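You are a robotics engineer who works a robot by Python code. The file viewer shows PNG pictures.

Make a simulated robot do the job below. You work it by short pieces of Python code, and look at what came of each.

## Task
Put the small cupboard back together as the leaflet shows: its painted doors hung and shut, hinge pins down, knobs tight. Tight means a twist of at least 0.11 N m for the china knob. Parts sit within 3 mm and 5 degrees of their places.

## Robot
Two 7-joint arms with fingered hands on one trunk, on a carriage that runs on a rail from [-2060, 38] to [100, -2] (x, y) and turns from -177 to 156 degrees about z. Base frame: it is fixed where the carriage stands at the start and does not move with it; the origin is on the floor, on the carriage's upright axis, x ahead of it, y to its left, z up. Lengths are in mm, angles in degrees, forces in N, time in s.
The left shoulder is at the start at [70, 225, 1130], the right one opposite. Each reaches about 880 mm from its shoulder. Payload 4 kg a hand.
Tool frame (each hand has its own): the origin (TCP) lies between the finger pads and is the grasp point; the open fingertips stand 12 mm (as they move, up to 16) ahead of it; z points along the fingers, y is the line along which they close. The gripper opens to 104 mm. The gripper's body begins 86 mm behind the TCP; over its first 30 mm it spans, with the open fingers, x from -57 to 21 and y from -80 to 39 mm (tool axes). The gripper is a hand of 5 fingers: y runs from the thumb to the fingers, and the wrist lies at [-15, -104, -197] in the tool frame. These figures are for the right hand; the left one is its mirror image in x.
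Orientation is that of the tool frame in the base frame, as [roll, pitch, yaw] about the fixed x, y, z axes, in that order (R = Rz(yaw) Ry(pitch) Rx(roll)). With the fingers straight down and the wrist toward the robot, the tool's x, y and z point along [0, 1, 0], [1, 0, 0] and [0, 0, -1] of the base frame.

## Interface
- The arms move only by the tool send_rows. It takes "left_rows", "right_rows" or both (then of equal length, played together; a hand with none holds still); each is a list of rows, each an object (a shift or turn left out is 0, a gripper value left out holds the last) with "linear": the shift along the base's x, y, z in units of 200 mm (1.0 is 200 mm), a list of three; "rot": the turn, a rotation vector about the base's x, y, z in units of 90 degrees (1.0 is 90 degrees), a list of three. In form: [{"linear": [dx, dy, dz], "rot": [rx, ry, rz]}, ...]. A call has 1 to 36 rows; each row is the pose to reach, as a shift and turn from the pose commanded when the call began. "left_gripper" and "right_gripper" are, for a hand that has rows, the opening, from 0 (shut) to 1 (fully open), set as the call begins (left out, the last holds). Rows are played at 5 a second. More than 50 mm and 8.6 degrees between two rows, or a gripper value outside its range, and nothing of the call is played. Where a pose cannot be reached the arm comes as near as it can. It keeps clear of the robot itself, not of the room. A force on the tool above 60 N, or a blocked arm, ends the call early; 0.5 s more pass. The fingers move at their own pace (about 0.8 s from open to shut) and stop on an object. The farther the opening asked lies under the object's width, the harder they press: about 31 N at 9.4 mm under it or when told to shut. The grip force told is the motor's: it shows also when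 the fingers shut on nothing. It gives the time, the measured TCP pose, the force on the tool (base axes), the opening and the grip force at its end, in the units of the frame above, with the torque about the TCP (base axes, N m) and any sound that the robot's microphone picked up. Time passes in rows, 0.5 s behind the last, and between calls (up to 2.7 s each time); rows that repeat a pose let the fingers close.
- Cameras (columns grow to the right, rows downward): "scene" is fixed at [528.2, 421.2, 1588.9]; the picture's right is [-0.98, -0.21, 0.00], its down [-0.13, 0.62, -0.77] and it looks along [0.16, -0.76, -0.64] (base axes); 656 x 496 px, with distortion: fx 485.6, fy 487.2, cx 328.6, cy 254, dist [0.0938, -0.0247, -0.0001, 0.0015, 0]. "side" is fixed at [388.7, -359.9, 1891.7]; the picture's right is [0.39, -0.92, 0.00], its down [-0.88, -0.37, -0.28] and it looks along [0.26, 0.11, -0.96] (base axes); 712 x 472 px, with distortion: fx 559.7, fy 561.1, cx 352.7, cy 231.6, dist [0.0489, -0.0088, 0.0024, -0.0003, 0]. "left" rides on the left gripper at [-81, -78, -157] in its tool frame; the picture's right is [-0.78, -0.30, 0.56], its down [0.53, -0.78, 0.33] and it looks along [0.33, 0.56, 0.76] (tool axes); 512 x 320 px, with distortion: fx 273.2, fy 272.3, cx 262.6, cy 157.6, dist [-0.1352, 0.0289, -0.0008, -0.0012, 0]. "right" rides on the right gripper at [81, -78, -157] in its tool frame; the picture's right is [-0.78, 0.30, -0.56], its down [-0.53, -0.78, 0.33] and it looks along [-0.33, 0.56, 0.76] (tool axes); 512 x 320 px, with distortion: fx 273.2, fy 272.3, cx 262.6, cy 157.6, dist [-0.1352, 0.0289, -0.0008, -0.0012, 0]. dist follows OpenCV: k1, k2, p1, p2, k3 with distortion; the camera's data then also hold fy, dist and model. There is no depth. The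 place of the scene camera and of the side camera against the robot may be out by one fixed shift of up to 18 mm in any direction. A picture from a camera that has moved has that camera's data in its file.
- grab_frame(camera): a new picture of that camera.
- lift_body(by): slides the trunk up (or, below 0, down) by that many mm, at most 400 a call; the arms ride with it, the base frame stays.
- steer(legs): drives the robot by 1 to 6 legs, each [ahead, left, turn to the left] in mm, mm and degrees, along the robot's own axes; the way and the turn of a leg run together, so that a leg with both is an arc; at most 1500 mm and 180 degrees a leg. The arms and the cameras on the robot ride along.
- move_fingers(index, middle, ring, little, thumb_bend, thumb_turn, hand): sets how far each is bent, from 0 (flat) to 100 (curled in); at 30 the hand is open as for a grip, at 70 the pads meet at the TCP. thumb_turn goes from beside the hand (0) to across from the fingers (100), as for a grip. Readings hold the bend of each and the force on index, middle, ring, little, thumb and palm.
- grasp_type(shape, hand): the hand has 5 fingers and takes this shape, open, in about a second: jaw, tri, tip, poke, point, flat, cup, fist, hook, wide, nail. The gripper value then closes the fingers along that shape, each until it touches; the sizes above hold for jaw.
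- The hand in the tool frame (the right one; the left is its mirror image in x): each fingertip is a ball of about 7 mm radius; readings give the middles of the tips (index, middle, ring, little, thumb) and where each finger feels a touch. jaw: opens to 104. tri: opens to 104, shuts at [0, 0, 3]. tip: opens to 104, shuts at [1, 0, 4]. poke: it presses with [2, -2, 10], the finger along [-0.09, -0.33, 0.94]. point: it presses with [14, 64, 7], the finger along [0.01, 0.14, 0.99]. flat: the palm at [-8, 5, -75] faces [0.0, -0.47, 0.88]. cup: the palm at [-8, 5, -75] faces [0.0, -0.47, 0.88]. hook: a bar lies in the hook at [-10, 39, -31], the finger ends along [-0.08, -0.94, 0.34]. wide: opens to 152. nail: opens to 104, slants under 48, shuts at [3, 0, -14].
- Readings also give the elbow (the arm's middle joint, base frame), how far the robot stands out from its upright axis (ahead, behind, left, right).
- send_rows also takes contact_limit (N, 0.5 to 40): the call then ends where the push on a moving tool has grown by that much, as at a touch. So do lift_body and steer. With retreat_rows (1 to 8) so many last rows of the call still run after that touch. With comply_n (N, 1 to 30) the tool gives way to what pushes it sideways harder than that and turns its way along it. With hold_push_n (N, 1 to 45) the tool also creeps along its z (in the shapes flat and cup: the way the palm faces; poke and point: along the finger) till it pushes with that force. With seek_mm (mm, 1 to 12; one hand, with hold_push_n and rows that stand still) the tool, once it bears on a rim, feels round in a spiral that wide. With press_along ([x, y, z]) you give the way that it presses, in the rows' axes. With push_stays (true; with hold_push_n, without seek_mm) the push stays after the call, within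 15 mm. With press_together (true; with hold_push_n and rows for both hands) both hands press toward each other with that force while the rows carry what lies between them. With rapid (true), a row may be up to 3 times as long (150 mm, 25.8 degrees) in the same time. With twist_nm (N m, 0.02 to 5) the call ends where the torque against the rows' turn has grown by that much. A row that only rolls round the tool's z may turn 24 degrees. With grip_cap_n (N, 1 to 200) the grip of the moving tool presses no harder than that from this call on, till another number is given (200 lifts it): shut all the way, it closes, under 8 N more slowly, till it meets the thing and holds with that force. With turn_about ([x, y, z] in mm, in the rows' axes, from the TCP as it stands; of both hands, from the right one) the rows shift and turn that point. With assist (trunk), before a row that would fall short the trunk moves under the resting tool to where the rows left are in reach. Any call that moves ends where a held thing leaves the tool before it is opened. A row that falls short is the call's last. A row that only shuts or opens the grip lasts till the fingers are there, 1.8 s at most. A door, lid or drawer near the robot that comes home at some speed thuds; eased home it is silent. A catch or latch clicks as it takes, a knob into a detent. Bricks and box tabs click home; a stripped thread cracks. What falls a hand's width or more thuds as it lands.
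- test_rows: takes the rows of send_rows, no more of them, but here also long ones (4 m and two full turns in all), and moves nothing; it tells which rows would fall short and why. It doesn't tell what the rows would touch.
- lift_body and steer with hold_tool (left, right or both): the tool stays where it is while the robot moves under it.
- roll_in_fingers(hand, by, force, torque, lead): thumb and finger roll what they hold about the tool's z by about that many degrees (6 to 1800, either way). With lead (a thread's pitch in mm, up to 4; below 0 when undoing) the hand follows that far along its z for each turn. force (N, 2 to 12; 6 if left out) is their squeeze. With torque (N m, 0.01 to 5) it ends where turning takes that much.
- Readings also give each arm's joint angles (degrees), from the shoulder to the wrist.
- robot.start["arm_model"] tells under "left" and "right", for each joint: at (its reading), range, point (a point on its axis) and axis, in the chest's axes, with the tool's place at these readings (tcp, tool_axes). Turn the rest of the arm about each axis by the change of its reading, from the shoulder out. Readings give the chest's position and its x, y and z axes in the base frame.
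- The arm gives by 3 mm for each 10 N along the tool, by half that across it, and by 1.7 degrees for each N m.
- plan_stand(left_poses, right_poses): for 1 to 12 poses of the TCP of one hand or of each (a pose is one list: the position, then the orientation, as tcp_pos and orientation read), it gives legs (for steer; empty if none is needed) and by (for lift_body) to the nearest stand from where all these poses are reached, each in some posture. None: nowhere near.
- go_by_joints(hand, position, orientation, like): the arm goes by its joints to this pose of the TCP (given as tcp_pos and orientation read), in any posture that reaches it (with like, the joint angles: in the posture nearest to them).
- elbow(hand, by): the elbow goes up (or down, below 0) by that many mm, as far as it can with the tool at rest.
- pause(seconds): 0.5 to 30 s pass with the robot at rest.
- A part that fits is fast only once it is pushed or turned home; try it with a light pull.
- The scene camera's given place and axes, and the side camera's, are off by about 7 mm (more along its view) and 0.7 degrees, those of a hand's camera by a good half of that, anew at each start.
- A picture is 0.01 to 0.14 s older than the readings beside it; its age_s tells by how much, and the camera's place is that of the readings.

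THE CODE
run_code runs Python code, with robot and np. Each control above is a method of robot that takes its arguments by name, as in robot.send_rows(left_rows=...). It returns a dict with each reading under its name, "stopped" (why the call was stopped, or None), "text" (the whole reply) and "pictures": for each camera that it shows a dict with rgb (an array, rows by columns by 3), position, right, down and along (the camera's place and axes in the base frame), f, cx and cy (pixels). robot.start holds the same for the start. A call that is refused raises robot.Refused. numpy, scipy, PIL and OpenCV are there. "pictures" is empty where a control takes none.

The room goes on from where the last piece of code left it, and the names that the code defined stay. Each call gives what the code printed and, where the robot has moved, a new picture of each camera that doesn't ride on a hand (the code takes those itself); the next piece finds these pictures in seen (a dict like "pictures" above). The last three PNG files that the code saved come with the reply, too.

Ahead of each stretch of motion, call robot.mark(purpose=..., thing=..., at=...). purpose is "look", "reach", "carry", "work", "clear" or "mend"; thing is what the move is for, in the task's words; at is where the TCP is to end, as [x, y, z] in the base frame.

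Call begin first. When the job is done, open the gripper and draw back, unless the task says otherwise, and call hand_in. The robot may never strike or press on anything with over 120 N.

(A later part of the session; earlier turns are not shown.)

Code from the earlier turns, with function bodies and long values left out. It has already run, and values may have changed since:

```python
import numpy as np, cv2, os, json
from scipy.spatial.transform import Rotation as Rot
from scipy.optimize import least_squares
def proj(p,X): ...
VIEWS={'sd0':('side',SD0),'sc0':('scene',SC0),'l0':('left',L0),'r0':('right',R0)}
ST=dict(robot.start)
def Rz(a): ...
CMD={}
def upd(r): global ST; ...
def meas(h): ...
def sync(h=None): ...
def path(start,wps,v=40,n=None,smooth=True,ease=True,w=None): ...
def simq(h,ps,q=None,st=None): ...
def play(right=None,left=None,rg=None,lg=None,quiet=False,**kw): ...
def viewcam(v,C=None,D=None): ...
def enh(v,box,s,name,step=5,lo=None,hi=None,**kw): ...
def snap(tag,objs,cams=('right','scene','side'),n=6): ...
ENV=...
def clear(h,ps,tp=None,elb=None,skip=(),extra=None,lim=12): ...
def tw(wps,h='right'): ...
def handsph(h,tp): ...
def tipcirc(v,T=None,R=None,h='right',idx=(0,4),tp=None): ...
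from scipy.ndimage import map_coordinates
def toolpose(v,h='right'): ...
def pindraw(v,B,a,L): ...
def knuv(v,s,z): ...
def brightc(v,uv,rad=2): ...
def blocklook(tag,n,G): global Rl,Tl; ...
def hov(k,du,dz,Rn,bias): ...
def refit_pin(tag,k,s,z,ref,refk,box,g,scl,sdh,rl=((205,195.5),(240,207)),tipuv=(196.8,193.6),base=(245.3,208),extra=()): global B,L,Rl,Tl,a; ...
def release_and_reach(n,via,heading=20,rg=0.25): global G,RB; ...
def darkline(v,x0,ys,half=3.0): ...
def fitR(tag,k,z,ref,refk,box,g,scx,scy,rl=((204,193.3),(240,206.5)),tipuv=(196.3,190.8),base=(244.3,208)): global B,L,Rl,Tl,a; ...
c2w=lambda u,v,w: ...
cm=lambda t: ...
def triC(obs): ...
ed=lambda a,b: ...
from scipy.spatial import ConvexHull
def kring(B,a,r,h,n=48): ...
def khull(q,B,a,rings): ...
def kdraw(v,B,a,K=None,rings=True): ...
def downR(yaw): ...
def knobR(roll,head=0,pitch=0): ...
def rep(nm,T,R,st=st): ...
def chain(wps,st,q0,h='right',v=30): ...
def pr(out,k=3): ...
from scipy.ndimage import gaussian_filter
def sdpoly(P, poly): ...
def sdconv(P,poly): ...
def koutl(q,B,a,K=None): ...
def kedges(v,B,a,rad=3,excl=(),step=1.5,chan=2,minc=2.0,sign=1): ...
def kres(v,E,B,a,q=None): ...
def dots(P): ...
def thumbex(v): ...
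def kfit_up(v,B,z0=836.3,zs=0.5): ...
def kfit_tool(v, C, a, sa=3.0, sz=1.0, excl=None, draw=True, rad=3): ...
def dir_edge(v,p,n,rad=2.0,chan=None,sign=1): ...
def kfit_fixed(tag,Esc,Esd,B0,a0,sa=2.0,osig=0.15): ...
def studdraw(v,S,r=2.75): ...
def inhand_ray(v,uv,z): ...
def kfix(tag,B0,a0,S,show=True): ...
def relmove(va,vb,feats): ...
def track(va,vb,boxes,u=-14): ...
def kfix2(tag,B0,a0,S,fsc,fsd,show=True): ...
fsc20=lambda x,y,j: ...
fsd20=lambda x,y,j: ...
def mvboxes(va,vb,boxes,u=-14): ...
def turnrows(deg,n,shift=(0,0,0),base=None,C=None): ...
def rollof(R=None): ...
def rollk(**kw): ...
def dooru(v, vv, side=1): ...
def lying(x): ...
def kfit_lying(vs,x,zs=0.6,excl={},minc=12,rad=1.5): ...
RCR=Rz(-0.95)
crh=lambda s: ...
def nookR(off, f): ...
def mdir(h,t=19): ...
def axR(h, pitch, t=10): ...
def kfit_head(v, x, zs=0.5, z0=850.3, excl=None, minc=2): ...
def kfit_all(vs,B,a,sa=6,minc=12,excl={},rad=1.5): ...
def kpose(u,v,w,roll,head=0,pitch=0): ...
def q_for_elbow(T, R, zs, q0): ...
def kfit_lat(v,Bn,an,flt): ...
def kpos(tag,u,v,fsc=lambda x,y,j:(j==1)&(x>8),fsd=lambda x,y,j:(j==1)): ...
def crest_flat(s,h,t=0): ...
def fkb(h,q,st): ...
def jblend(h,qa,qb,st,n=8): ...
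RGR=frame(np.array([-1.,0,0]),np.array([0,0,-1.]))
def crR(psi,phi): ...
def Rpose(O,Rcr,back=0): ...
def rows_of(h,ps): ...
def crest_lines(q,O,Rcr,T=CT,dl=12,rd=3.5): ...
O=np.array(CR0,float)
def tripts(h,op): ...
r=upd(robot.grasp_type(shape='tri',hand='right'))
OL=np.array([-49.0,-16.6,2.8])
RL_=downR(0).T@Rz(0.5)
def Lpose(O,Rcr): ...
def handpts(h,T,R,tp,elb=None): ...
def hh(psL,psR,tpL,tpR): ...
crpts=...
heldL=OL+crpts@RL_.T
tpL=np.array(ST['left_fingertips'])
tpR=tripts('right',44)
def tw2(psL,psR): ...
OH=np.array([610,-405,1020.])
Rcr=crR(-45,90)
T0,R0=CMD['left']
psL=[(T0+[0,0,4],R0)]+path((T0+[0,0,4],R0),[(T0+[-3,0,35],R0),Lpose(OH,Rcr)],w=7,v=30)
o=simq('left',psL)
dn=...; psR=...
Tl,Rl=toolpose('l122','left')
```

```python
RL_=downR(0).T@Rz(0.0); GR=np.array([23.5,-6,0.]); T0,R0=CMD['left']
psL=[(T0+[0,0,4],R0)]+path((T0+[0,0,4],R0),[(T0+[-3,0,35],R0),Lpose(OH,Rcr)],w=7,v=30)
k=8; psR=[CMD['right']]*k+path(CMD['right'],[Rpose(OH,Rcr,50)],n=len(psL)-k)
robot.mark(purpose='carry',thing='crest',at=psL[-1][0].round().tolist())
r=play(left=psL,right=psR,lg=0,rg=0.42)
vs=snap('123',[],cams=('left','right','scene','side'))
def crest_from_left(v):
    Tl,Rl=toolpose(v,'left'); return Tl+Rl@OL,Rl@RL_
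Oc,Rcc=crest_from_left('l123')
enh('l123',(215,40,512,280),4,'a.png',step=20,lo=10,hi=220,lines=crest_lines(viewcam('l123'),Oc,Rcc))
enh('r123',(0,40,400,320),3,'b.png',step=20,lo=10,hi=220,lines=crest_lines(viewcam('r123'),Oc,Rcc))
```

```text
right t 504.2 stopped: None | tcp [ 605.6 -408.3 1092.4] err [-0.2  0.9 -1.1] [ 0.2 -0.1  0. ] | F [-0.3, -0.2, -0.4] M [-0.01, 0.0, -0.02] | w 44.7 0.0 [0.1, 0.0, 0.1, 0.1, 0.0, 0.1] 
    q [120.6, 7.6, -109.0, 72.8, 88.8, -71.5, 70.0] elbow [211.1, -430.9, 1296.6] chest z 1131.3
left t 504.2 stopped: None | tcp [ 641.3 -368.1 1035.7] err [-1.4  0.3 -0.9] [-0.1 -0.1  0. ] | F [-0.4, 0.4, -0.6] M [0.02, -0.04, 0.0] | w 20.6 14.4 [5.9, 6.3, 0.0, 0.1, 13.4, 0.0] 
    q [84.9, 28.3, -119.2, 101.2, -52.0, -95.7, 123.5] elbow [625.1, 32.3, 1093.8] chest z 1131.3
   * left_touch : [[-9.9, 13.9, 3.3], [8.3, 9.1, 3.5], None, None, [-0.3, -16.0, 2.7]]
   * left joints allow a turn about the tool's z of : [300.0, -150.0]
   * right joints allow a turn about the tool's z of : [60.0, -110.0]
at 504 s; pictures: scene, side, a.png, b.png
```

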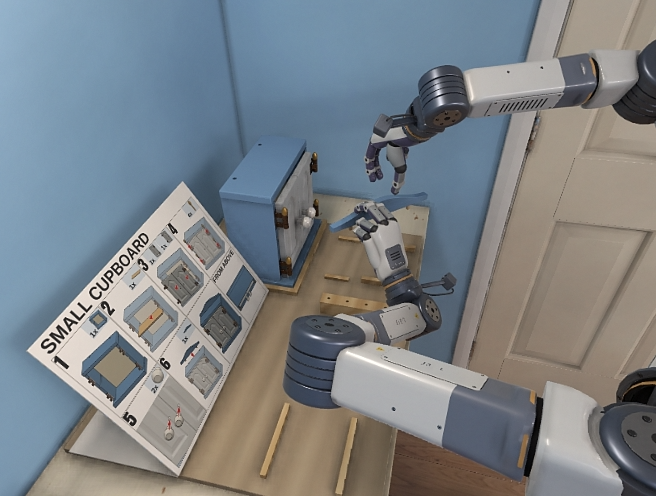

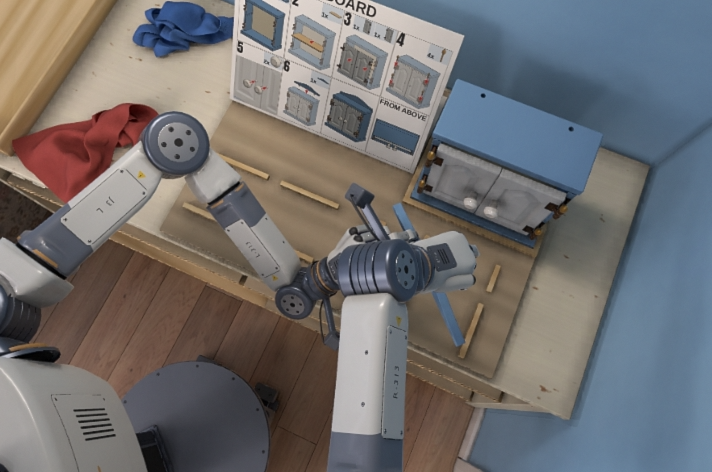

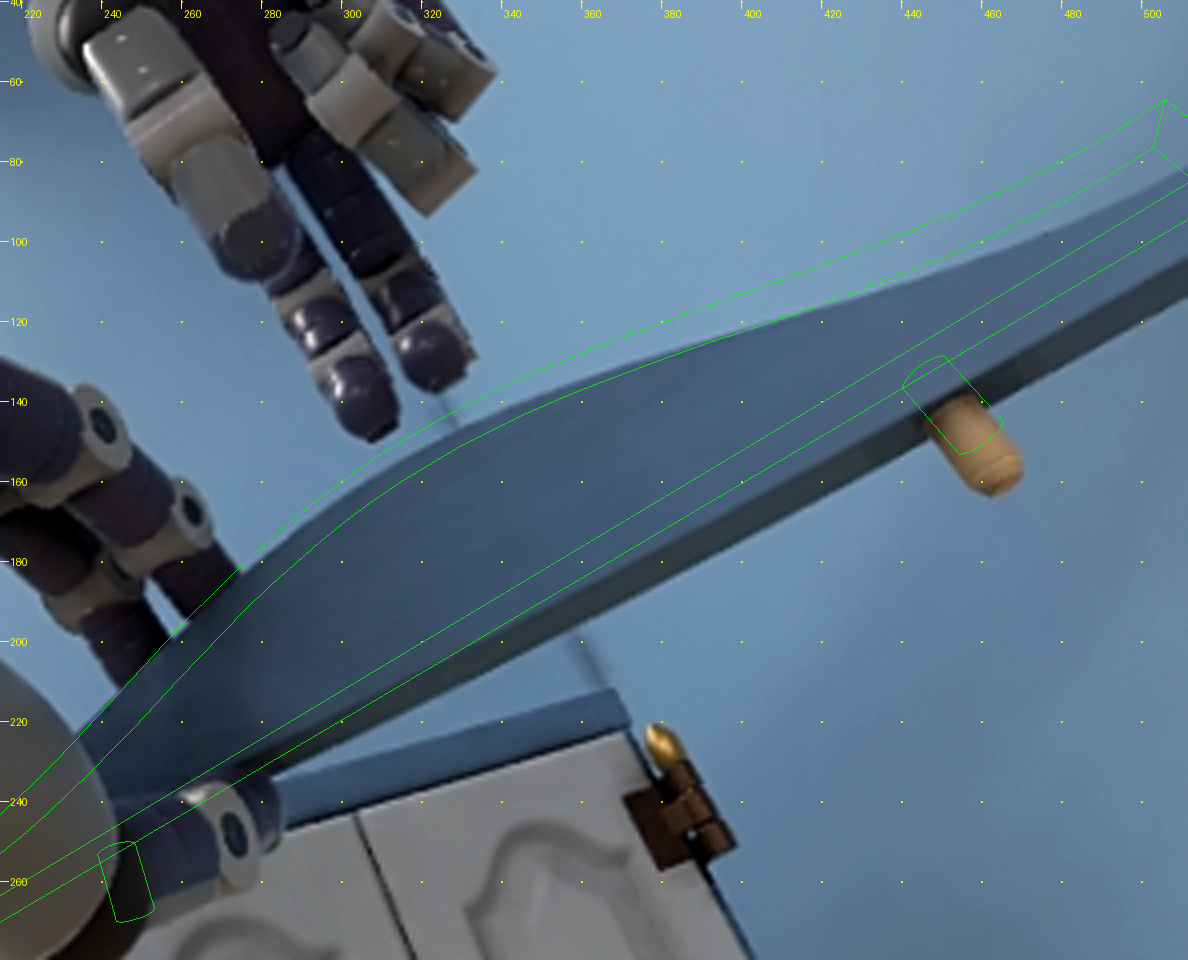

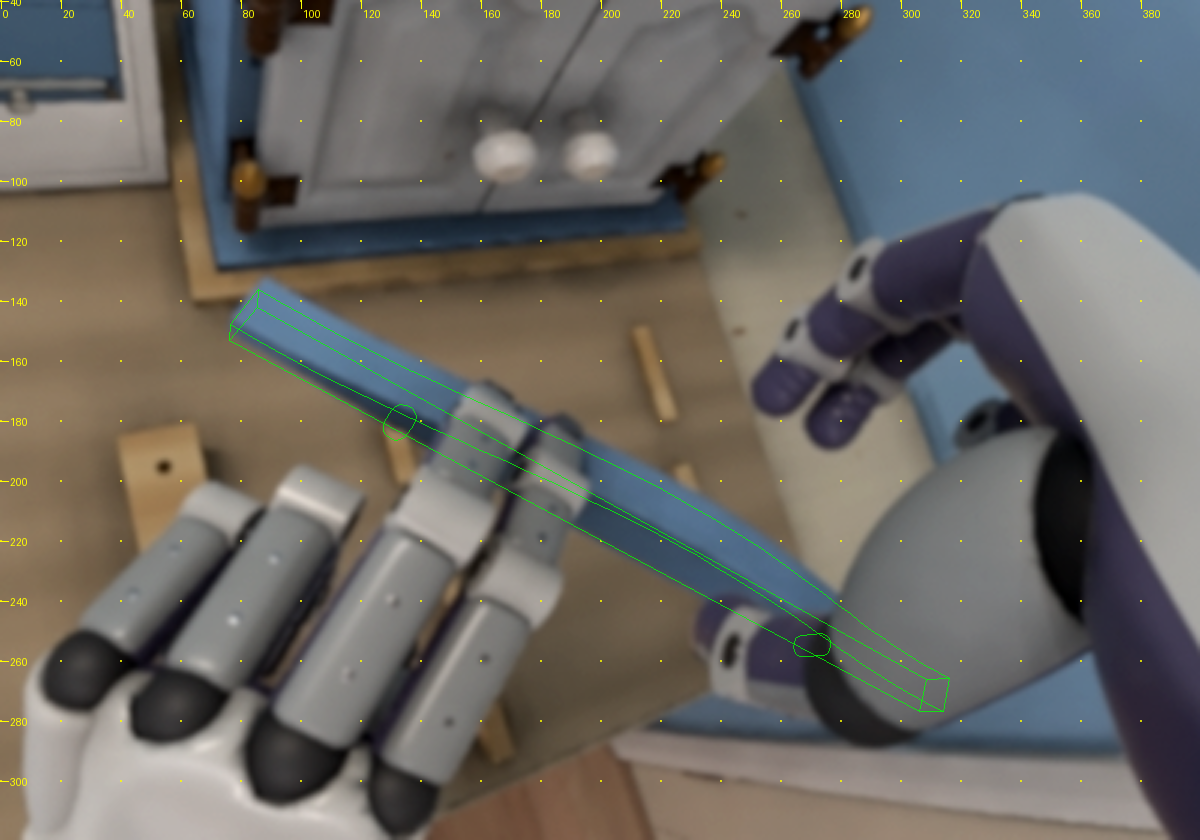

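```python
CD=dict(T=11.5,L=122.,h0=12.,h1=23.3,dl=12.,rd=3.6,ds=74.87)
def crprof(s,D): return D['h0']+D['h1']*np.cos(np.pi*np.clip(np.abs(s)/D['L'],0,1)/2)**2
def crpt(kind,f,sg,D,camc=None):
    # kind: 0 straight edge, 1 arch edge, 2 end edge along h (face sg; f<0/>0 side), 3 end edge along t at top, 4 at bottom, 5 dowel silhouette, 6 dowel tip
    T2=D['T']/2
    if kind==0: return np.array([0,f*D['L'],sg*T2])
    if kind==1: return np.array([crprof(f*D['L'],D),f*D['L'],sg*T2])
    if kind==2: return np.array([abs(f)*D['h0'],np.sign(f)*D['L'],sg*T2])
    if kind==3: return np.array([D['h0'],sg*D['L'],f*T2])
    if kind==4: return np.array([0,sg*D['L'],f*T2])
    if kind==5:
        s=np.sign(f)*D['ds']; w=camc-np.array([0,s,0]); n=np.array([0,-w[2],w[1]]); n/=np.linalg.norm(n)
        return np.array([-abs(f)*D['dl'],s,0])+sg*D['rd']*n
def crsamples(v,O,R,D,step):
    q=viewcam(v); c=R.T@(q['position']-O); out=[]; vis=lambda n,p: (c-p)@np.array(n)>0.03*np.linalg.norm(c-p)*np.linalg.norm(n)
    for sg in (1,-1):
        for f in np.linspace(-0.97,0.97,int(240/step)):
            p=crpt(0,f,sg,D); a,b=vis([0,0,sg],p),vis([-1,0,0],p)
            if (a or b) and abs(abs(f*D['L'])-D['ds'])>(8 if b else 0): out.append((0,f,sg,a and b))
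            p=crpt(1,f,sg,D); dh=(crprof(p[1]+0.5,D)-crprof(p[1]-0.5,D)); a,b=vis([0,0,sg],p),vis([1,-dh,0],p)
            if a or b: out.append((1,f,sg,a and b))
        for e in (1,-1):
            for f in (0.3,0.5,0.7):
                p=crpt(2,e*f,sg,D); a,b=vis([0,0,sg],p),vis([0,e,0],p)
                if a or b: out.append((2,e*f,sg,a and b))
        for f in (-0.4,0,0.4):
            p=crpt(3,f,sg,D); a,b=vis([1,0,0],p),vis([0,sg,0],p)
            if a or b: out.append((3,f,sg,a and b))
            p=crpt(4,f,sg,D); a,b=vis([-1,0,0],p),vis([0,sg,0],p)
            if a or b: out.append((4,f,sg,a and b))
        for e in (1,-1):
            for f in (0.3,0.45,0.6,0.75):
                p=crpt(5,e*f,sg,D,c); w=c-p; k=-p[0]/w[0] if w[0]>0 else 1e9
                if abs(p[2]+k*w[2])>D['T']/2+0.5: out.append((5,e*f,sg,False))
    return out
def crP(v,S,O,R,D,df=0):
    q=viewcam(v); c=R.T@(q['position']-O); return proj(q,O+np.array([crpt(k,f+df*np.sign(f if k in(2,5) else 1),sg,D,c) for k,f,sg,_ in S])@R.T)
OCC={}
def setocc(tag):
    X=[];Rr=[]
    for h in ('left','right'):
        T,R=meas(h); N,x,r_=handsph(h,ST[h+'_fingertips']); keep=N!='cam'; W=T+R@np.array([-15 if h=='right' else 15,-104,-197]); el=np.array(ST[h+'_elbow'])
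        X+=[x[keep]@R.T+T,W+(el-W)*np.linspace(0,1,9)[:,None]]; Rr+=[r_[keep]+1.5,np.full(9,52.)]
    OCC[tag]=(np.vstack(X),np.concatenate(Rr))
def credges(v,O,R,D,rad,interior=True,minc=None,keep=None):
    q=viewcam(v); fixed=v[0]=='s'; S=crsamples(v,O,R,D,5 if fixed else 4); S=[s for s in S if (interior and not fixed) or not s[3]]
    c=R.T@(q['position']-O); X=O+np.array([crpt(k,f,sg,D,c) for k,f,sg,_ in S])@R.T
    P=crP(v,S,O,R,D); Dn=crP(v,S,O,R,D,0.01)-P; N=np.c_[Dn[:,1],-Dn[:,0]]; N/=np.linalg.norm(N,axis=1)[:,None]+1e-12
    rgb=VIEWS[v][1]['rgb'].astype(float); H,W=rgb.shape[:2]; ok=(P[:,0]>4)&(P[:,0]<W-5)&(P[:,1]>4)&(P[:,1]<H-5)
    tag=''.join(ch for ch in v if ch.isdigit())
    if tag in OCC:
        C,Rr=OCC[tag]; d=X-q['position']; L=np.linalg.norm(d,axis=1); d/=L[:,None]; w=C-q['position']; tt=d@w.T; dist=np.sqrt(np.maximum((w**2).sum(1)[None]-tt**2,0))
        ok&=~((dist<Rr[None])&(tt<L[:,None]+8)&(tt>30)).any(1)
    if keep is not None: ok&=np.array([keep(s,p) for s,p in zip(S,P)])
    g=[gaussian_filter(rgb[...,k],0.5) for k in range(3)]; t=np.arange(-rad,rad+0.01,0.125); out=[]
    for s,p,n,o_ in zip(S,P,N,ok):
        if not o_: continue
        Y=p+t[:,None]*n; d=np.sqrt(sum(np.gradient(map_coordinates(k,[Y[:,1],Y[:,0]],order=3,prefilter=False),t)**2 for k in g)); i=d.argmax()
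        if 1<i<len(t)-2 and d[i]>(minc or (10 if fixed else 4)): out.append((s,Y[i],n))
    return out
def crfit(views,O,R,D=None,rads=(3,1.5,1.0),free=(),shift={},keep={},prior=(30,10),quiet=False):
    D=dict(D or CD); O0,R0=np.array(O,float),R; sh={v:np.zeros(3) for v in shift}
    def un(x):
        Dd=dict(D); Dd.update({k:x[6+i] for i,k in enumerate(free)}); j=6+len(free)
        return O0+x[:3],Rot.from_rotvec(np.radians(x[3:6])).as_matrix()@R0,Dd,{v:x[j+3*i:j+3*i+3] for i,v in enumerate(shift)}
    x=np.r_[np.zeros(6),[D[k] for k in free],np.zeros(3*len(shift))]
    for rad in rads:
        O,R,Dd,sh=un(x); E={v:credges(v,O+sh.get(v,0),R,Dd,rad*(0.6 if v[0]=='s' and rad>1.4 else 1) if rad>1 else rad*(0.8 if v[0]=='s' else 1.3),keep=keep.get(v)) for v in views}
        def res(x):
            O,R,Dd,sh=un(x); o=[]
            for v in views:
                if E[v]: o.append(((crP(v,[e[0] for e in E[v]],O+sh.get(v,0),R,Dd)-np.array([e[1] for e in E[v]]))*np.array([e[2] for e in E[v]])).sum(1)/(0.25 if v[0]=='s' else 0.5))
            return np.concatenate(o+[x[:3]/prior[0],x[3:6]/prior[1]]+[np.array([(Dd[k]-D[k])/1.0 for k in free])]+[sh[v]/shift[v]*3 for v in shift])
        s=least_squares(res,x,loss='cauchy',f_scale=1.5); x=s.x
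    O,R,Dd,sh=un(x)
    if not quiet: print('O',O.round(2),'rot',x[3:6].round(2),'n',{v:len(E[v]) for v in views},'mad',np.median(np.abs(s.fun)).round(2),{k:round(Dd[k],2) for k in free},{v:sh[v].round(2) for v in sh},'sig',np.sqrt(np.diag(np.linalg.pinv(s.jac.T@s.jac)))[:6].round(2))
    return O,R,Dd,sh,E
def crdraw(v,O,R,D=None,E=None):
    D=D or CD; q=viewcam(v); S=np.linspace(-D['L'],D['L'],41); out=[]
    for t in (D['T']/2,-D['T']/2): out.append(proj(q,O+np.array([[0,-D['L'],t]]+[[crprof(s,D),s,t] for s in S]+[[0,D['L'],t],[0,-D['L'],t]])@R.T))
    for s in (-D['L'],D['L']):
        for h in (0,D['h0']): out.append(proj(q,O+np.array([[h,s,D['T']/2],[h,s,-D['T']/2]])@R.T))
    for s in (-D['ds'],D['ds']):
        P=proj(q,O+np.array([[h,s+rr*np.cos(a),rr*np.sin(a)] for h,rr in ((0,D['rd']),(-D['dl']+1.5,D['rd']),(-D['dl'],D['rd']-1.2)) for a in np.linspace(0,6.28,16)])@R.T); H=ConvexHull(P); out.append(P[np.r_[H.vertices,H.vertices[0]]])
    return out+([np.array([e[1]-0.5*e[2],e[1]+0.5*e[2]]) for e in E] if E else [])
setocc('123')
piv=Oc+Rcc@[13,49,0]; R1=Rcc@Rz(-4.2); O1=piv-R1@[13,49,0]
O1,R1,D1,sh,E=crfit(['l123'],O1,R1,rads=(5,3,2,1.0),prior=(3,4))
O1,R1,D1,sh,E=crfit(['l123','r123','sd123','sc123'],O1,R1,rads=(3,2,1.5,1.0),shift={'l123':1.5,'r123':1.5},free=('T','L','h0','h1','rd'))
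enh('l123',(215,40,512,280),4,'a.png',step=20,lo=10,hi=220,lines=crdraw('l123',O1+sh['l123'],R1,D1,E['l123']))
enh('r123',(60,110,330,290),4,'b.png',step=20,lo=10,hi=220,lines=crdraw('r123',O1+sh['r123'],R1,D1,E['r123']))
enh('sc123',(320,180,440,245),9,'c.png',step=10,lo=10,hi=220,lines=crdraw('sc123',O1,R1,D1,E['sc123']))
```

```text
O [ 607.57 -399.61 1012.53] rot [-4.79 -6.44 -8.53] n {'l123': 77} mad 0.28 {} {} sig [0.52 0.86 0.41 0.87 0.71 0.58]
O [ 607.94 -400.05 1010.07] rot [1.72 1.57 0.8 ] n {'l123': 77, 'r123': 33, 'sd123': 7, 'sc123': 21} mad 0.39 {'T': np.float64(11.02), 'L': np.float64(121.31), 'h0': np.float64(12.41), 'h1': np.float64(23.67), 'rd': np.float64(3.49)} {'l123': array([-0.18,  0.18,  2.36]), 'r123': array([-0.05,  0.7 , -0.07])} sig [0.25 0.49 0.45 0.45 0.34 0.1 ]
at 504 s; pictures: a.png, b.png, c.png
```

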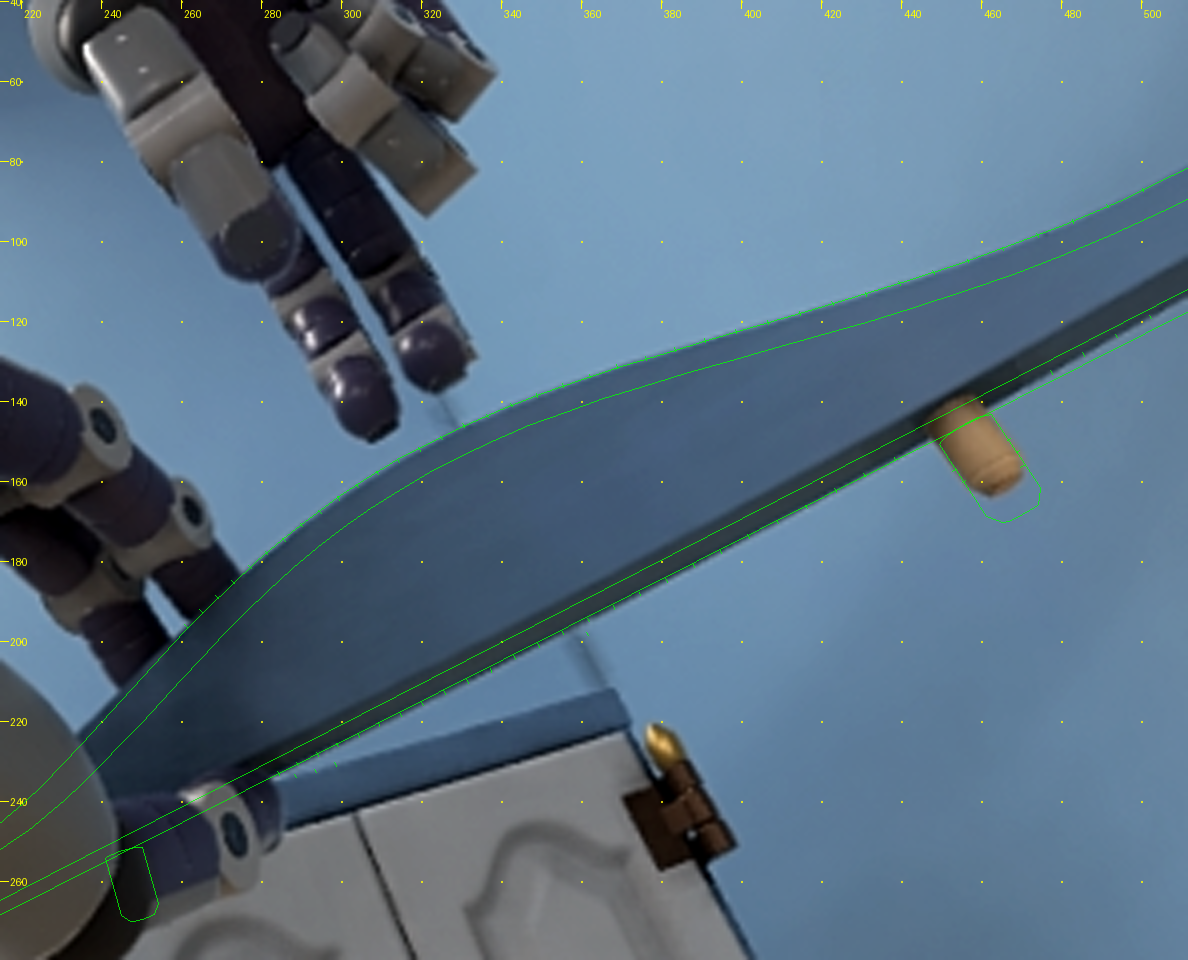

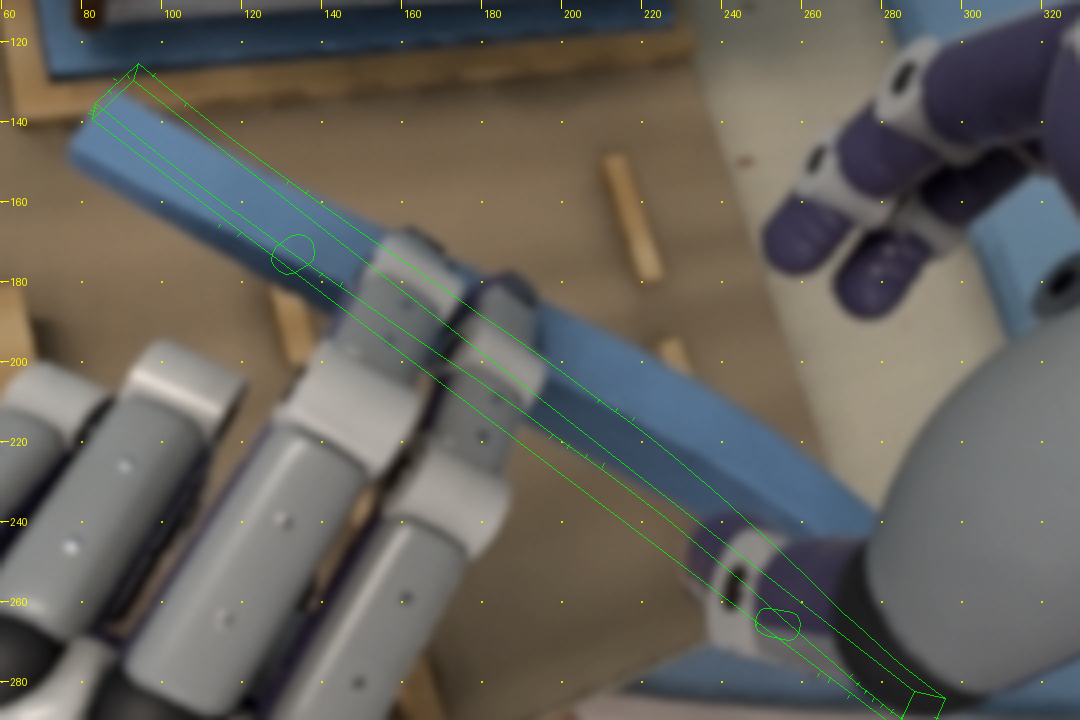

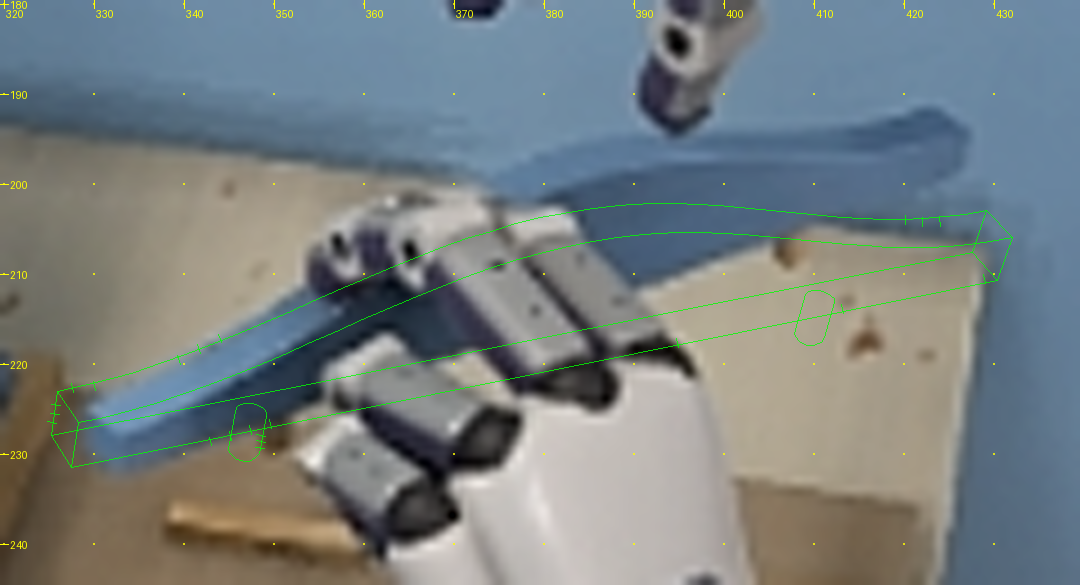

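```python
def crman(pts,O,R):
    def un(x): return O+x[:3],Rot.from_rotvec(np.radians(x[3:])).as_matrix()@R
    def res(x):
        o,r_=un(x); return np.r_[np.concatenate([(proj(viewcam(v),o+r_@np.array(p,float))[0]-uv)/(0.7 if v[0]=='s' else 1.5) for v,p,uv in pts]),x[:3]/20,x[3:]/10]
    s=least_squares(res,np.zeros(6),loss='soft_l1'); print(s.x.round(1),s.fun[:-6].round(1)); return un(s.x)
T2=5.75
pts=[('l123',(0,-75,0),(453,144)),('l123',(-12,-75,0),(464.5,160.5)),('r123',(12,122,-T2),(88,132)),('r123',(12,122,T2),(76.5,146)),
('sc123',(12,-122,-T2),(423,191.5)),('sc123',(12,-122,T2),(427,194)),('sc123',(0,-122,T2),(426,198.5)),('sc123',(12,122,-T2),(329,224.5)),('sc123',(12,122,T2),(332.5,228)),('sc123',(0,122,T2),(332,232))]
O1,R1=crman(pts,Oc,Rcc)
O1,R1,D1,sh,E=crfit(['l123','r123','sd123','sc123'],O1,R1,rads=(3,2,1.5,1.0),shift={'l123':3,'r123':3},free=('T','L','h0','h1','rd'))
print('rel to plan (h,s,t axes)',np.degrees(Rot.from_matrix(Rcr.T@R1).as_rotvec()).round(1))
enh('l123',(215,40,512,280),4,'a.png',step=20,lo=10,hi=220,lines=crdraw('l123',O1+sh['l123'],R1,D1,E['l123']))
enh('r123',(60,110,330,290),4,'b.png',step=20,lo=10,hi=220,lines=crdraw('r123',O1+sh['r123'],R1,D1,E['r123']))
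enh('sc123',(320,180,440,245),9,'c.png',step=10,lo=10,hi=220,lines=crdraw('sc123',O1,R1,D1,E['sc123']))
```

```text
[ 2.2 -2.8 -0.7  0.8 -4.1  1.5] [-0.5 -0.5  0.2 -0.  -0.3  1.2  1.1  0.   0.1  0.  -0.4  0.2 -0.6  0.5 -0.1 -0.2 -0.3 -0.7 -0.2  0.7]
O [ 609.32 -406.87 1019.57] rot [ 1.84  2.51 -0.29] n {'l123': 119, 'r123': 96, 'sd123': 59, 'sc123': 74} mad 0.31 {'T': np.float64(13.76), 'L': np.float64(121.36), 'h0': np.float64(11.18), 'h1': np.float64(23.67), 'rd': np.float64(3.98)} {'l123': array([ 0.77, -0.28, -1.47]), 'r123': array([ 2.3 ,  0.49, -1.65])} sig [0.1  0.13 0.16 0.14 0.14 0.04]
rel to plan (h,s,t axes) [ 1.1  0.6 -3. ]
at 504 s; pictures: a.png, b.png, c.png
```

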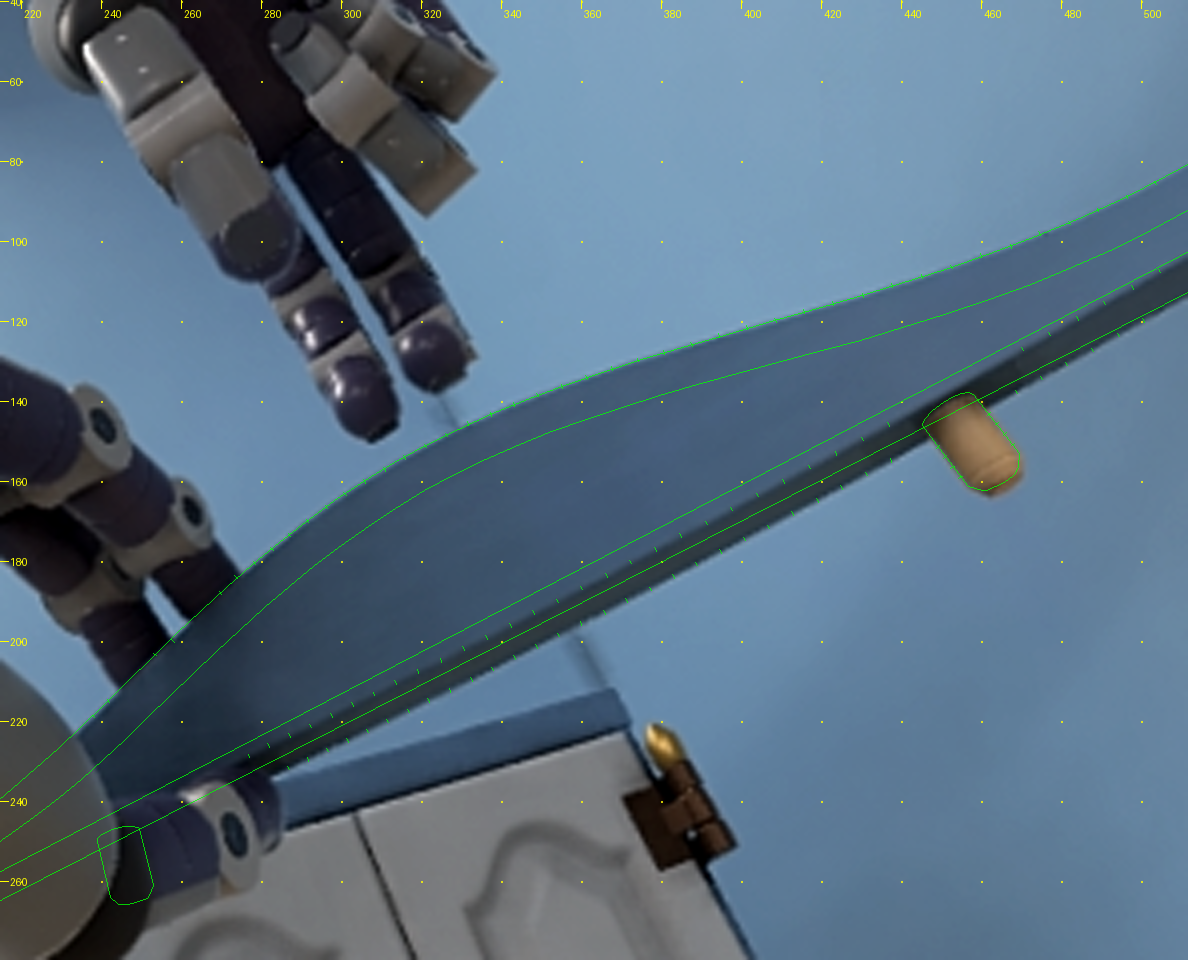

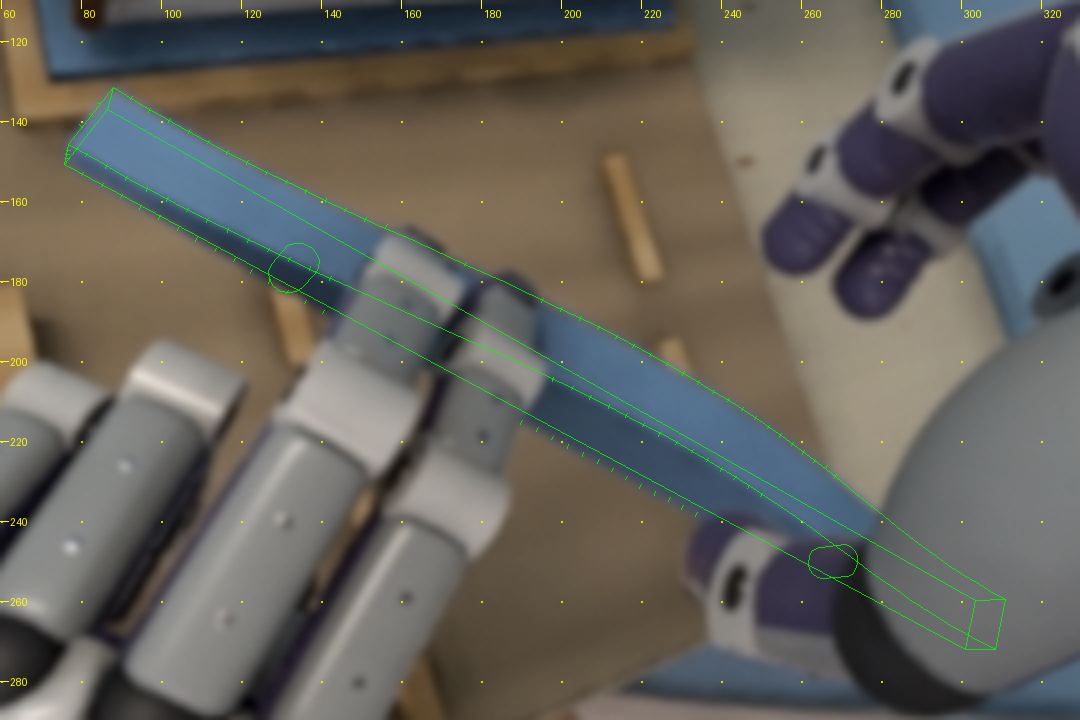

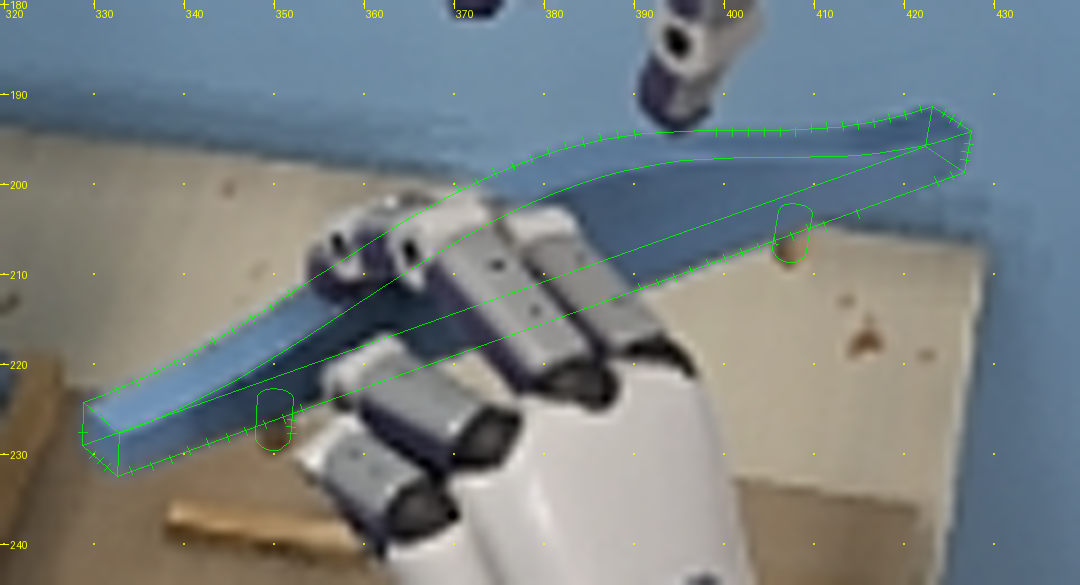

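```python
def crprof(s,D):
    a=np.pi*np.clip(np.abs(s)/D['L'],0,1); return D['h0']+D['h1']*np.cos(a/2)**2+D.get('c2',0)*np.sin(a)**2
def crfit(views,O,R,D=None,rads=(3,1.5,1.0),free=(),shift={},keep={},prior=(30,10),quiet=False):
    D=dict(D or CD); O0,R0=np.array(O,float),R; sh={v:np.zeros(3) for v in shift}
    def un(x):
        Dd=dict(D); Dd.update({k:x[6+i] for i,k in enumerate(free)}); j=6+len(free)
        return O0+x[:3],Rot.from_rotvec(np.radians(x[3:6])).as_matrix()@R0,Dd,{v:x[j+3*i:j+3*i+3] for i,v in enumerate(shift)}
    x=np.r_[np.zeros(6),[D[k] for k in free],np.zeros(3*len(shift))]
    for rad in rads:
        O,R,Dd,sh=un(x); E={v:credges(v,O+sh.get(v,0),R,Dd,max(0.9,rad*0.5) if v[0]=='s' else rad,keep=keep.get(v)) for v in views}
        def res(x):
            O,R,Dd,sh=un(x); o=[]
            for v in views:
                if E[v]: o.append(((crP(v,[e[0] for e in E[v]],O+sh.get(v,0),R,Dd)-np.array([e[1] for e in E[v]]))*np.array([e[2] for e in E[v]])).sum(1)/(0.25 if v[0]=='s' else 0.5))
            return np.concatenate(o+[x[:3]/prior[0],x[3:6]/prior[1]]+[np.array([(Dd[k]-D[k])/2.0 for k in free])]+[sh[v]/shift[v]*3 for v in shift])
        s=least_squares(res,x,loss='soft_l1',f_scale=1.0); x=s.x
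    O,R,Dd,sh=un(x)
    if not quiet: print('O',O.round(2),'rot',x[3:6].round(2),'n',{v:len(E[v]) for v in views},'mad',np.median(np.abs(s.fun)).round(2),{k:float(round(Dd[k],2)) for k in free},{v:sh[v].round(2) for v in sh},'sig',np.sqrt(np.diag(np.linalg.pinv(s.jac.T@s.jac)))[:6].round(2))
    return O,R,Dd,sh,E
D0=dict(CD,T=14,L=121.4,h0=12,h1=25,c2=0,rd=4)
O2,R2,D2,sh,E=crfit(['l123','r123','sd123','sc123'],O1-R1[:,0]*1.2,R1,D0,rads=(3,2.5,2,1.5),shift={'l123':3,'r123':3},free=('T','L','h0','h1','c2','rd'))
print('rel to plan (h,s,t axes)',np.degrees(Rot.from_matrix(Rcr.T@R2).as_rotvec()).round(1))
Of,Rf,Df,shf,Ef=crfit(['l119','l120','sd118','sc118'],O+[-1,0,0],RCR,D2,rads=(3,2.5,2,1.5),shift={'l119':3,'l120':3},free=('T','L','h0','h1','c2','rd'),keep={'l119':lambda s,p:p[0]>295,'l120':lambda s,p:p[0]>290})
enh('l123',(215,40,512,280),4,'a.png',step=20,lo=10,hi=220,lines=crdraw('l123',O2+sh['l123'],R2,D2,E['l123']))
enh('r123',(60,110,330,290),4,'b.png',step=20,lo=10,hi=220,lines=crdraw('r123',O2+sh['r123'],R2,D2,E['r123']))
enh('l119',(215,60,512,280),4,'c.png',step=20,lo=10,hi=220,lines=crdraw('l119',Of+shf['l119'],Rf,Df,Ef['l119']))
```

```text
O [ 609.22 -406.92 1019.58] rot [-0.02 -0.02 -0.  ] n {'l123': 119, 'r123': 96, 'sd123': 58, 'sc123': 78} mad 0.26 {'T': 13.74, 'L': 121.27, 'h0': 11.18, 'h1': 23.66, 'c2': 0.0, 'rd': 3.97} {'l123': array([ 0.83, -0.17, -1.5 ]), 'r123': array([ 2.35,  0.65, -1.32])} sig [0.1  0.13 0.15 0.14 0.13 0.04]
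rel to plan (h,s,t axes) [ 1.1  0.6 -3. ]
O [ 683.88 -461.37  853.14] rot [0.05 0.26 0.07] n {'l119': 124, 'l120': 112, 'sd118': 78, 'sc118': 93} mad 0.25 {'T': 12.65, 'L': 120.76, 'h0': 11.42, 'h1': 23.52, 'c2': 0.07, 'rd': 3.62} {'l119': array([0.59, 0.1 , 0.39]), 'l120': array([-0.11,  0.25, -0.15])} sig [0.12 0.11 0.28 0.15 0.49 0.06]
at 504 s; pictures: a.png, b.png, c.png
```

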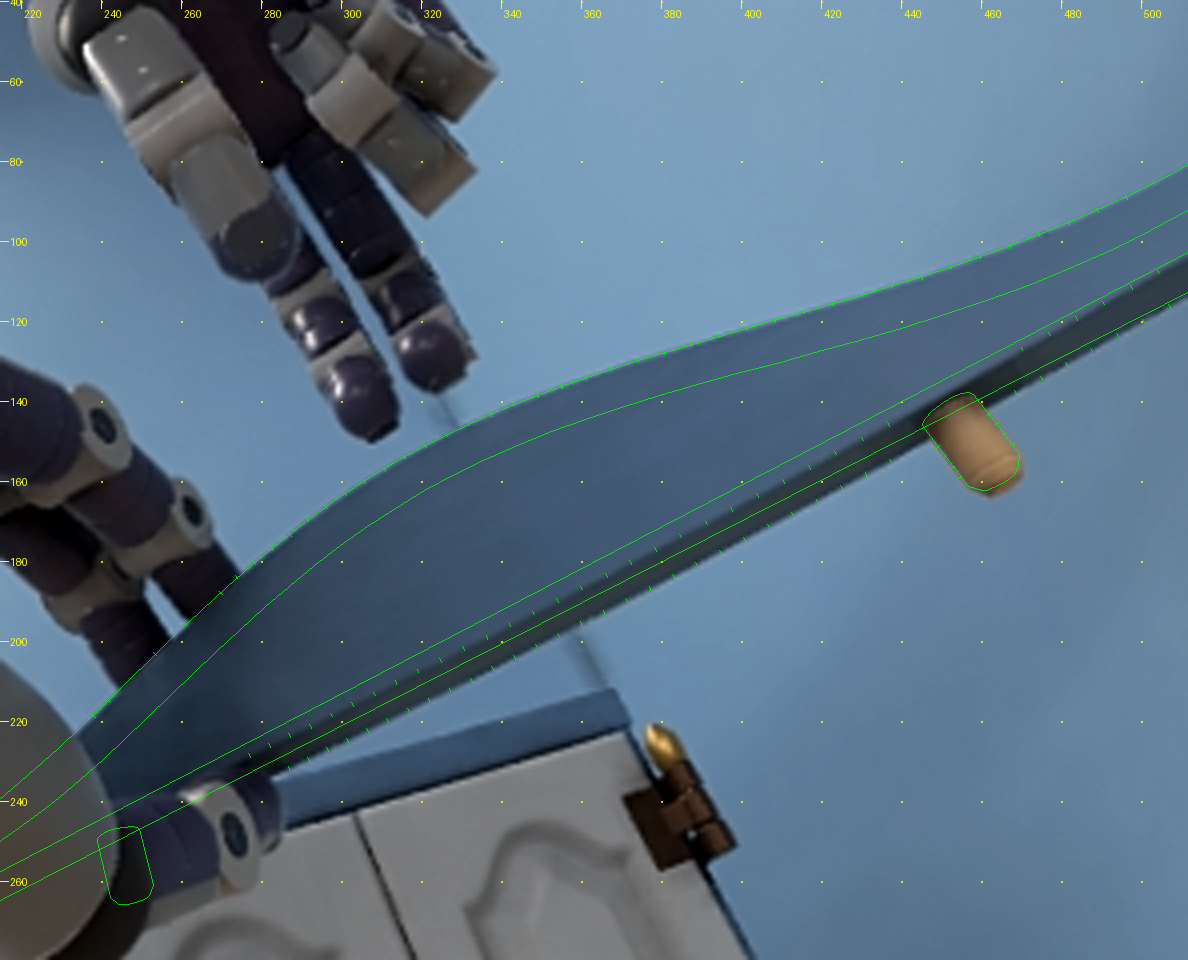

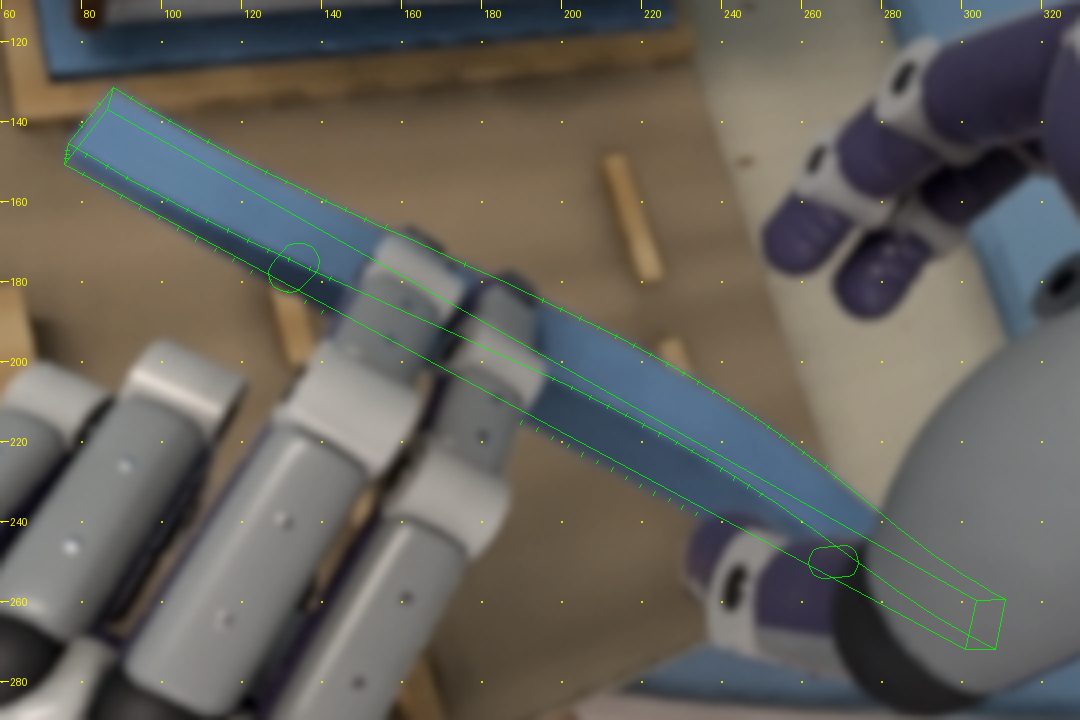

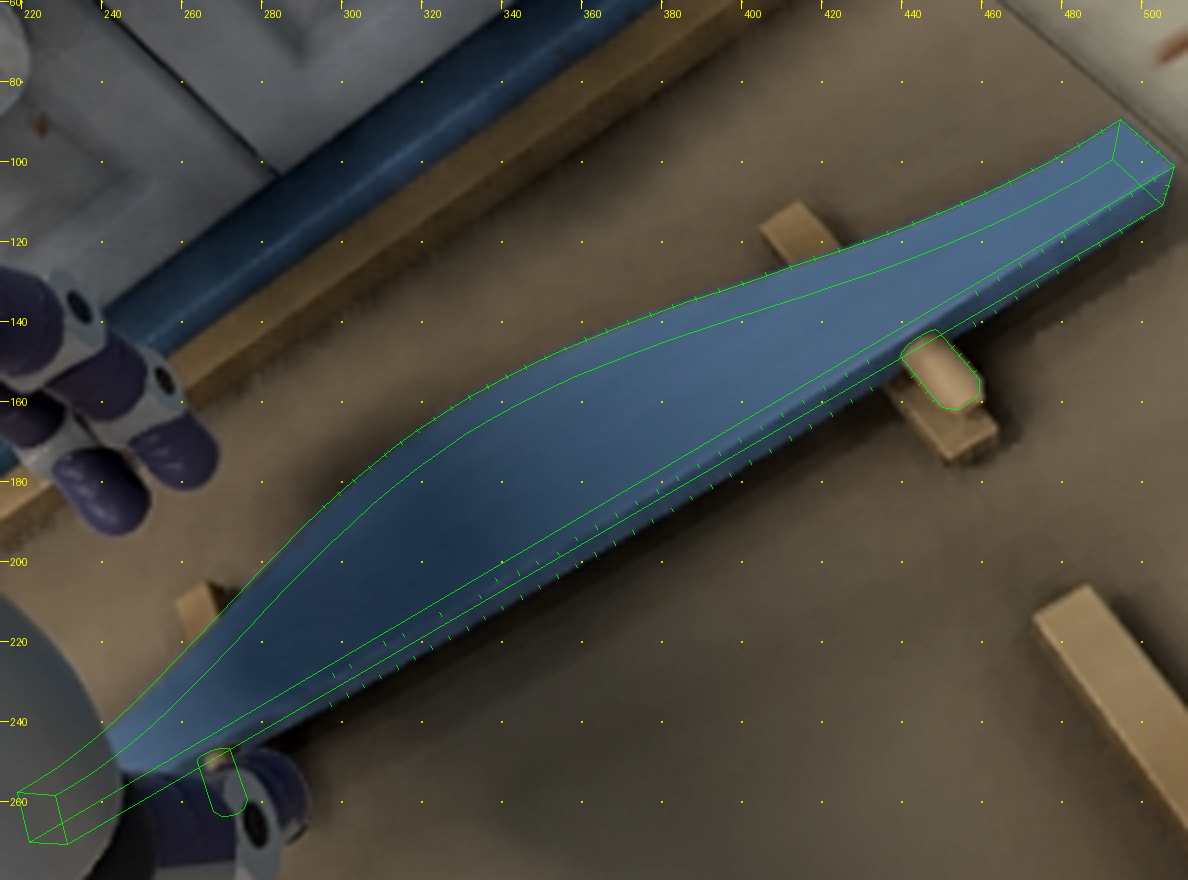

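```python
CD.update(T=13.2,L=121.0,h0=11.3,h1=23.6,rd=3.8,c2=0)
def crdraw(v,O,R,D=None,E=None):
    D=D or CD; q=viewcam(v); S=np.linspace(-D['L'],D['L'],41); out=[]
    for t in (D['T']/2,-D['T']/2): out.append(proj(q,O+np.array([[crprof(s,D),s,t] for s in S]+[[0,s,t] for s in S[::-1]]+[[D['h0'],-D['L'],t]])@R.T))
    for s in (-D['L'],D['L']):
        for h in (0,D['h0']): out.append(proj(q,O+np.array([[h,s,D['T']/2],[h,s,-D['T']/2]])@R.T))
    for s in (-D['ds'],D['ds']):
        P=proj(q,O+np.array([[h,s+rr*np.cos(a),rr*np.sin(a)] for h,rr in ((0,D['rd']),(-D['dl']+1.5,D['rd']),(-D['dl'],D['rd']-1.2)) for a in np.linspace(0,6.28,16)])@R.T); H=ConvexHull(P); out.append(P[np.r_[H.vertices,H.vertices[0]]])
    return out+([np.array([e[1]-0.5*e[2],e[1]+0.5*e[2]]) for e in E] if E else [])
GR=np.array([23.5,-4,0.])
Tt,Rt=toolpose('r123'); Tg,Rg=Rpose(O2+sh['r123'],R2); T0,R0=CMD['right']
dT=Tg-Tt; dR=Rg@Rt.T; print(dT,np.degrees(Rot.from_matrix(dR).as_rotvec()))
ps=path((T0,R0),[(T0+dT+R2[:,0]*25,dR@R0),(T0+dT,dR@R0)],v=16)
print(len(ps),tw(ps),hh([meas('left')]*len(ps),ps,np.array(ST['left_fingertips']),np.array(ST['right_fingertips'])))
robot.mark(purpose='reach',thing='crest',at=Tg.round().tolist())
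r=play(right=ps,rg=0.32)
vs=snap('124',[],cams=('left','right','scene','side')); setocc('124')
O3,R3,D3,sh,E=crfit(['l124','r124','sd124','sc124'],O2,R2,CD,rads=(3,2,1.5),shift={'l124':3,'r124':3})
Tt,Rt=toolpose('r124'); print('right TCP in crest frame',R3.T@(Tt-O3-sh['r124']),np.degrees(Rot.from_matrix(R3.T@Rt@RGR.T).as_rotvec()).round(1),ST['right_fingertips'])
enh('l124',(215,40,512,280),4,'a.png',step=20,lo=10,hi=220,lines=crdraw('l124',O3+sh['l124'],R3,CD,E['l124']))
enh('r124',(20,80,330,290),4,'b.png',step=20,lo=10,hi=220,lines=crdraw('r124',O3+sh['r124'],R3,CD,E['r124']))
```

```text
[  3.01084755  -2.09122479 -51.39537949] [ 2.36878705 -1.75137791  1.06599165]
6 every row is in reach (np.float64(26.5), 5, np.str_('idx'), np.str_('th'))
right t 506.1 stopped: None | tcp [ 607.6 -410.8 1040.1] err [-1.2  0.5 -2. ] [-0.2  0.1 -0.3] | F [-0.1, 0.1, 0.7] M [0.0, -0.01, -0.01] | w 33.2 0.1 [0.0, 0.1, 0.0, 0.0, 0.1, 0.1] 
    q [116.4, 9.6, -111.0, 77.1, 84.7, -65.7, 74.9] elbow [210.4, -444.3, 1276.2] chest z 1131.5
   * left_touch : [[-9.6, 13.5, 3.7], [8.4, 9.0, 4.1], None, None, [-0.7, -15.8, 2.8]]
   * right joints allow a turn about the tool's z of : [70.0, -110.0]
O [ 608.17 -407.12 1021.41] rot [-1.35  1.2  -0.47] n {'l124': 116, 'r124': 76, 'sd124': 55, 'sc124': 71} mad 0.49 {} {'l124': array([ 0.54,  0.69, -2.11]), 'r124': array([0.47, 0.06, 1.09])} sig [0.11 0.14 0.14 0.15 0.14 0.04]
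right TCP in crest frame [18.63008074 -3.47740502 -1.25621609] [ 0.2 -0.  -1.5] [[7.8, 23.3, 4.0], [-9.2, 23.7, 3.3], [-25.1, -7.4, -54.8], [-36.5, -7.7, -62.1], [0.0, -25.3, 2.4]]
at 506 s; pictures: scene, side, a.png, b.png
```

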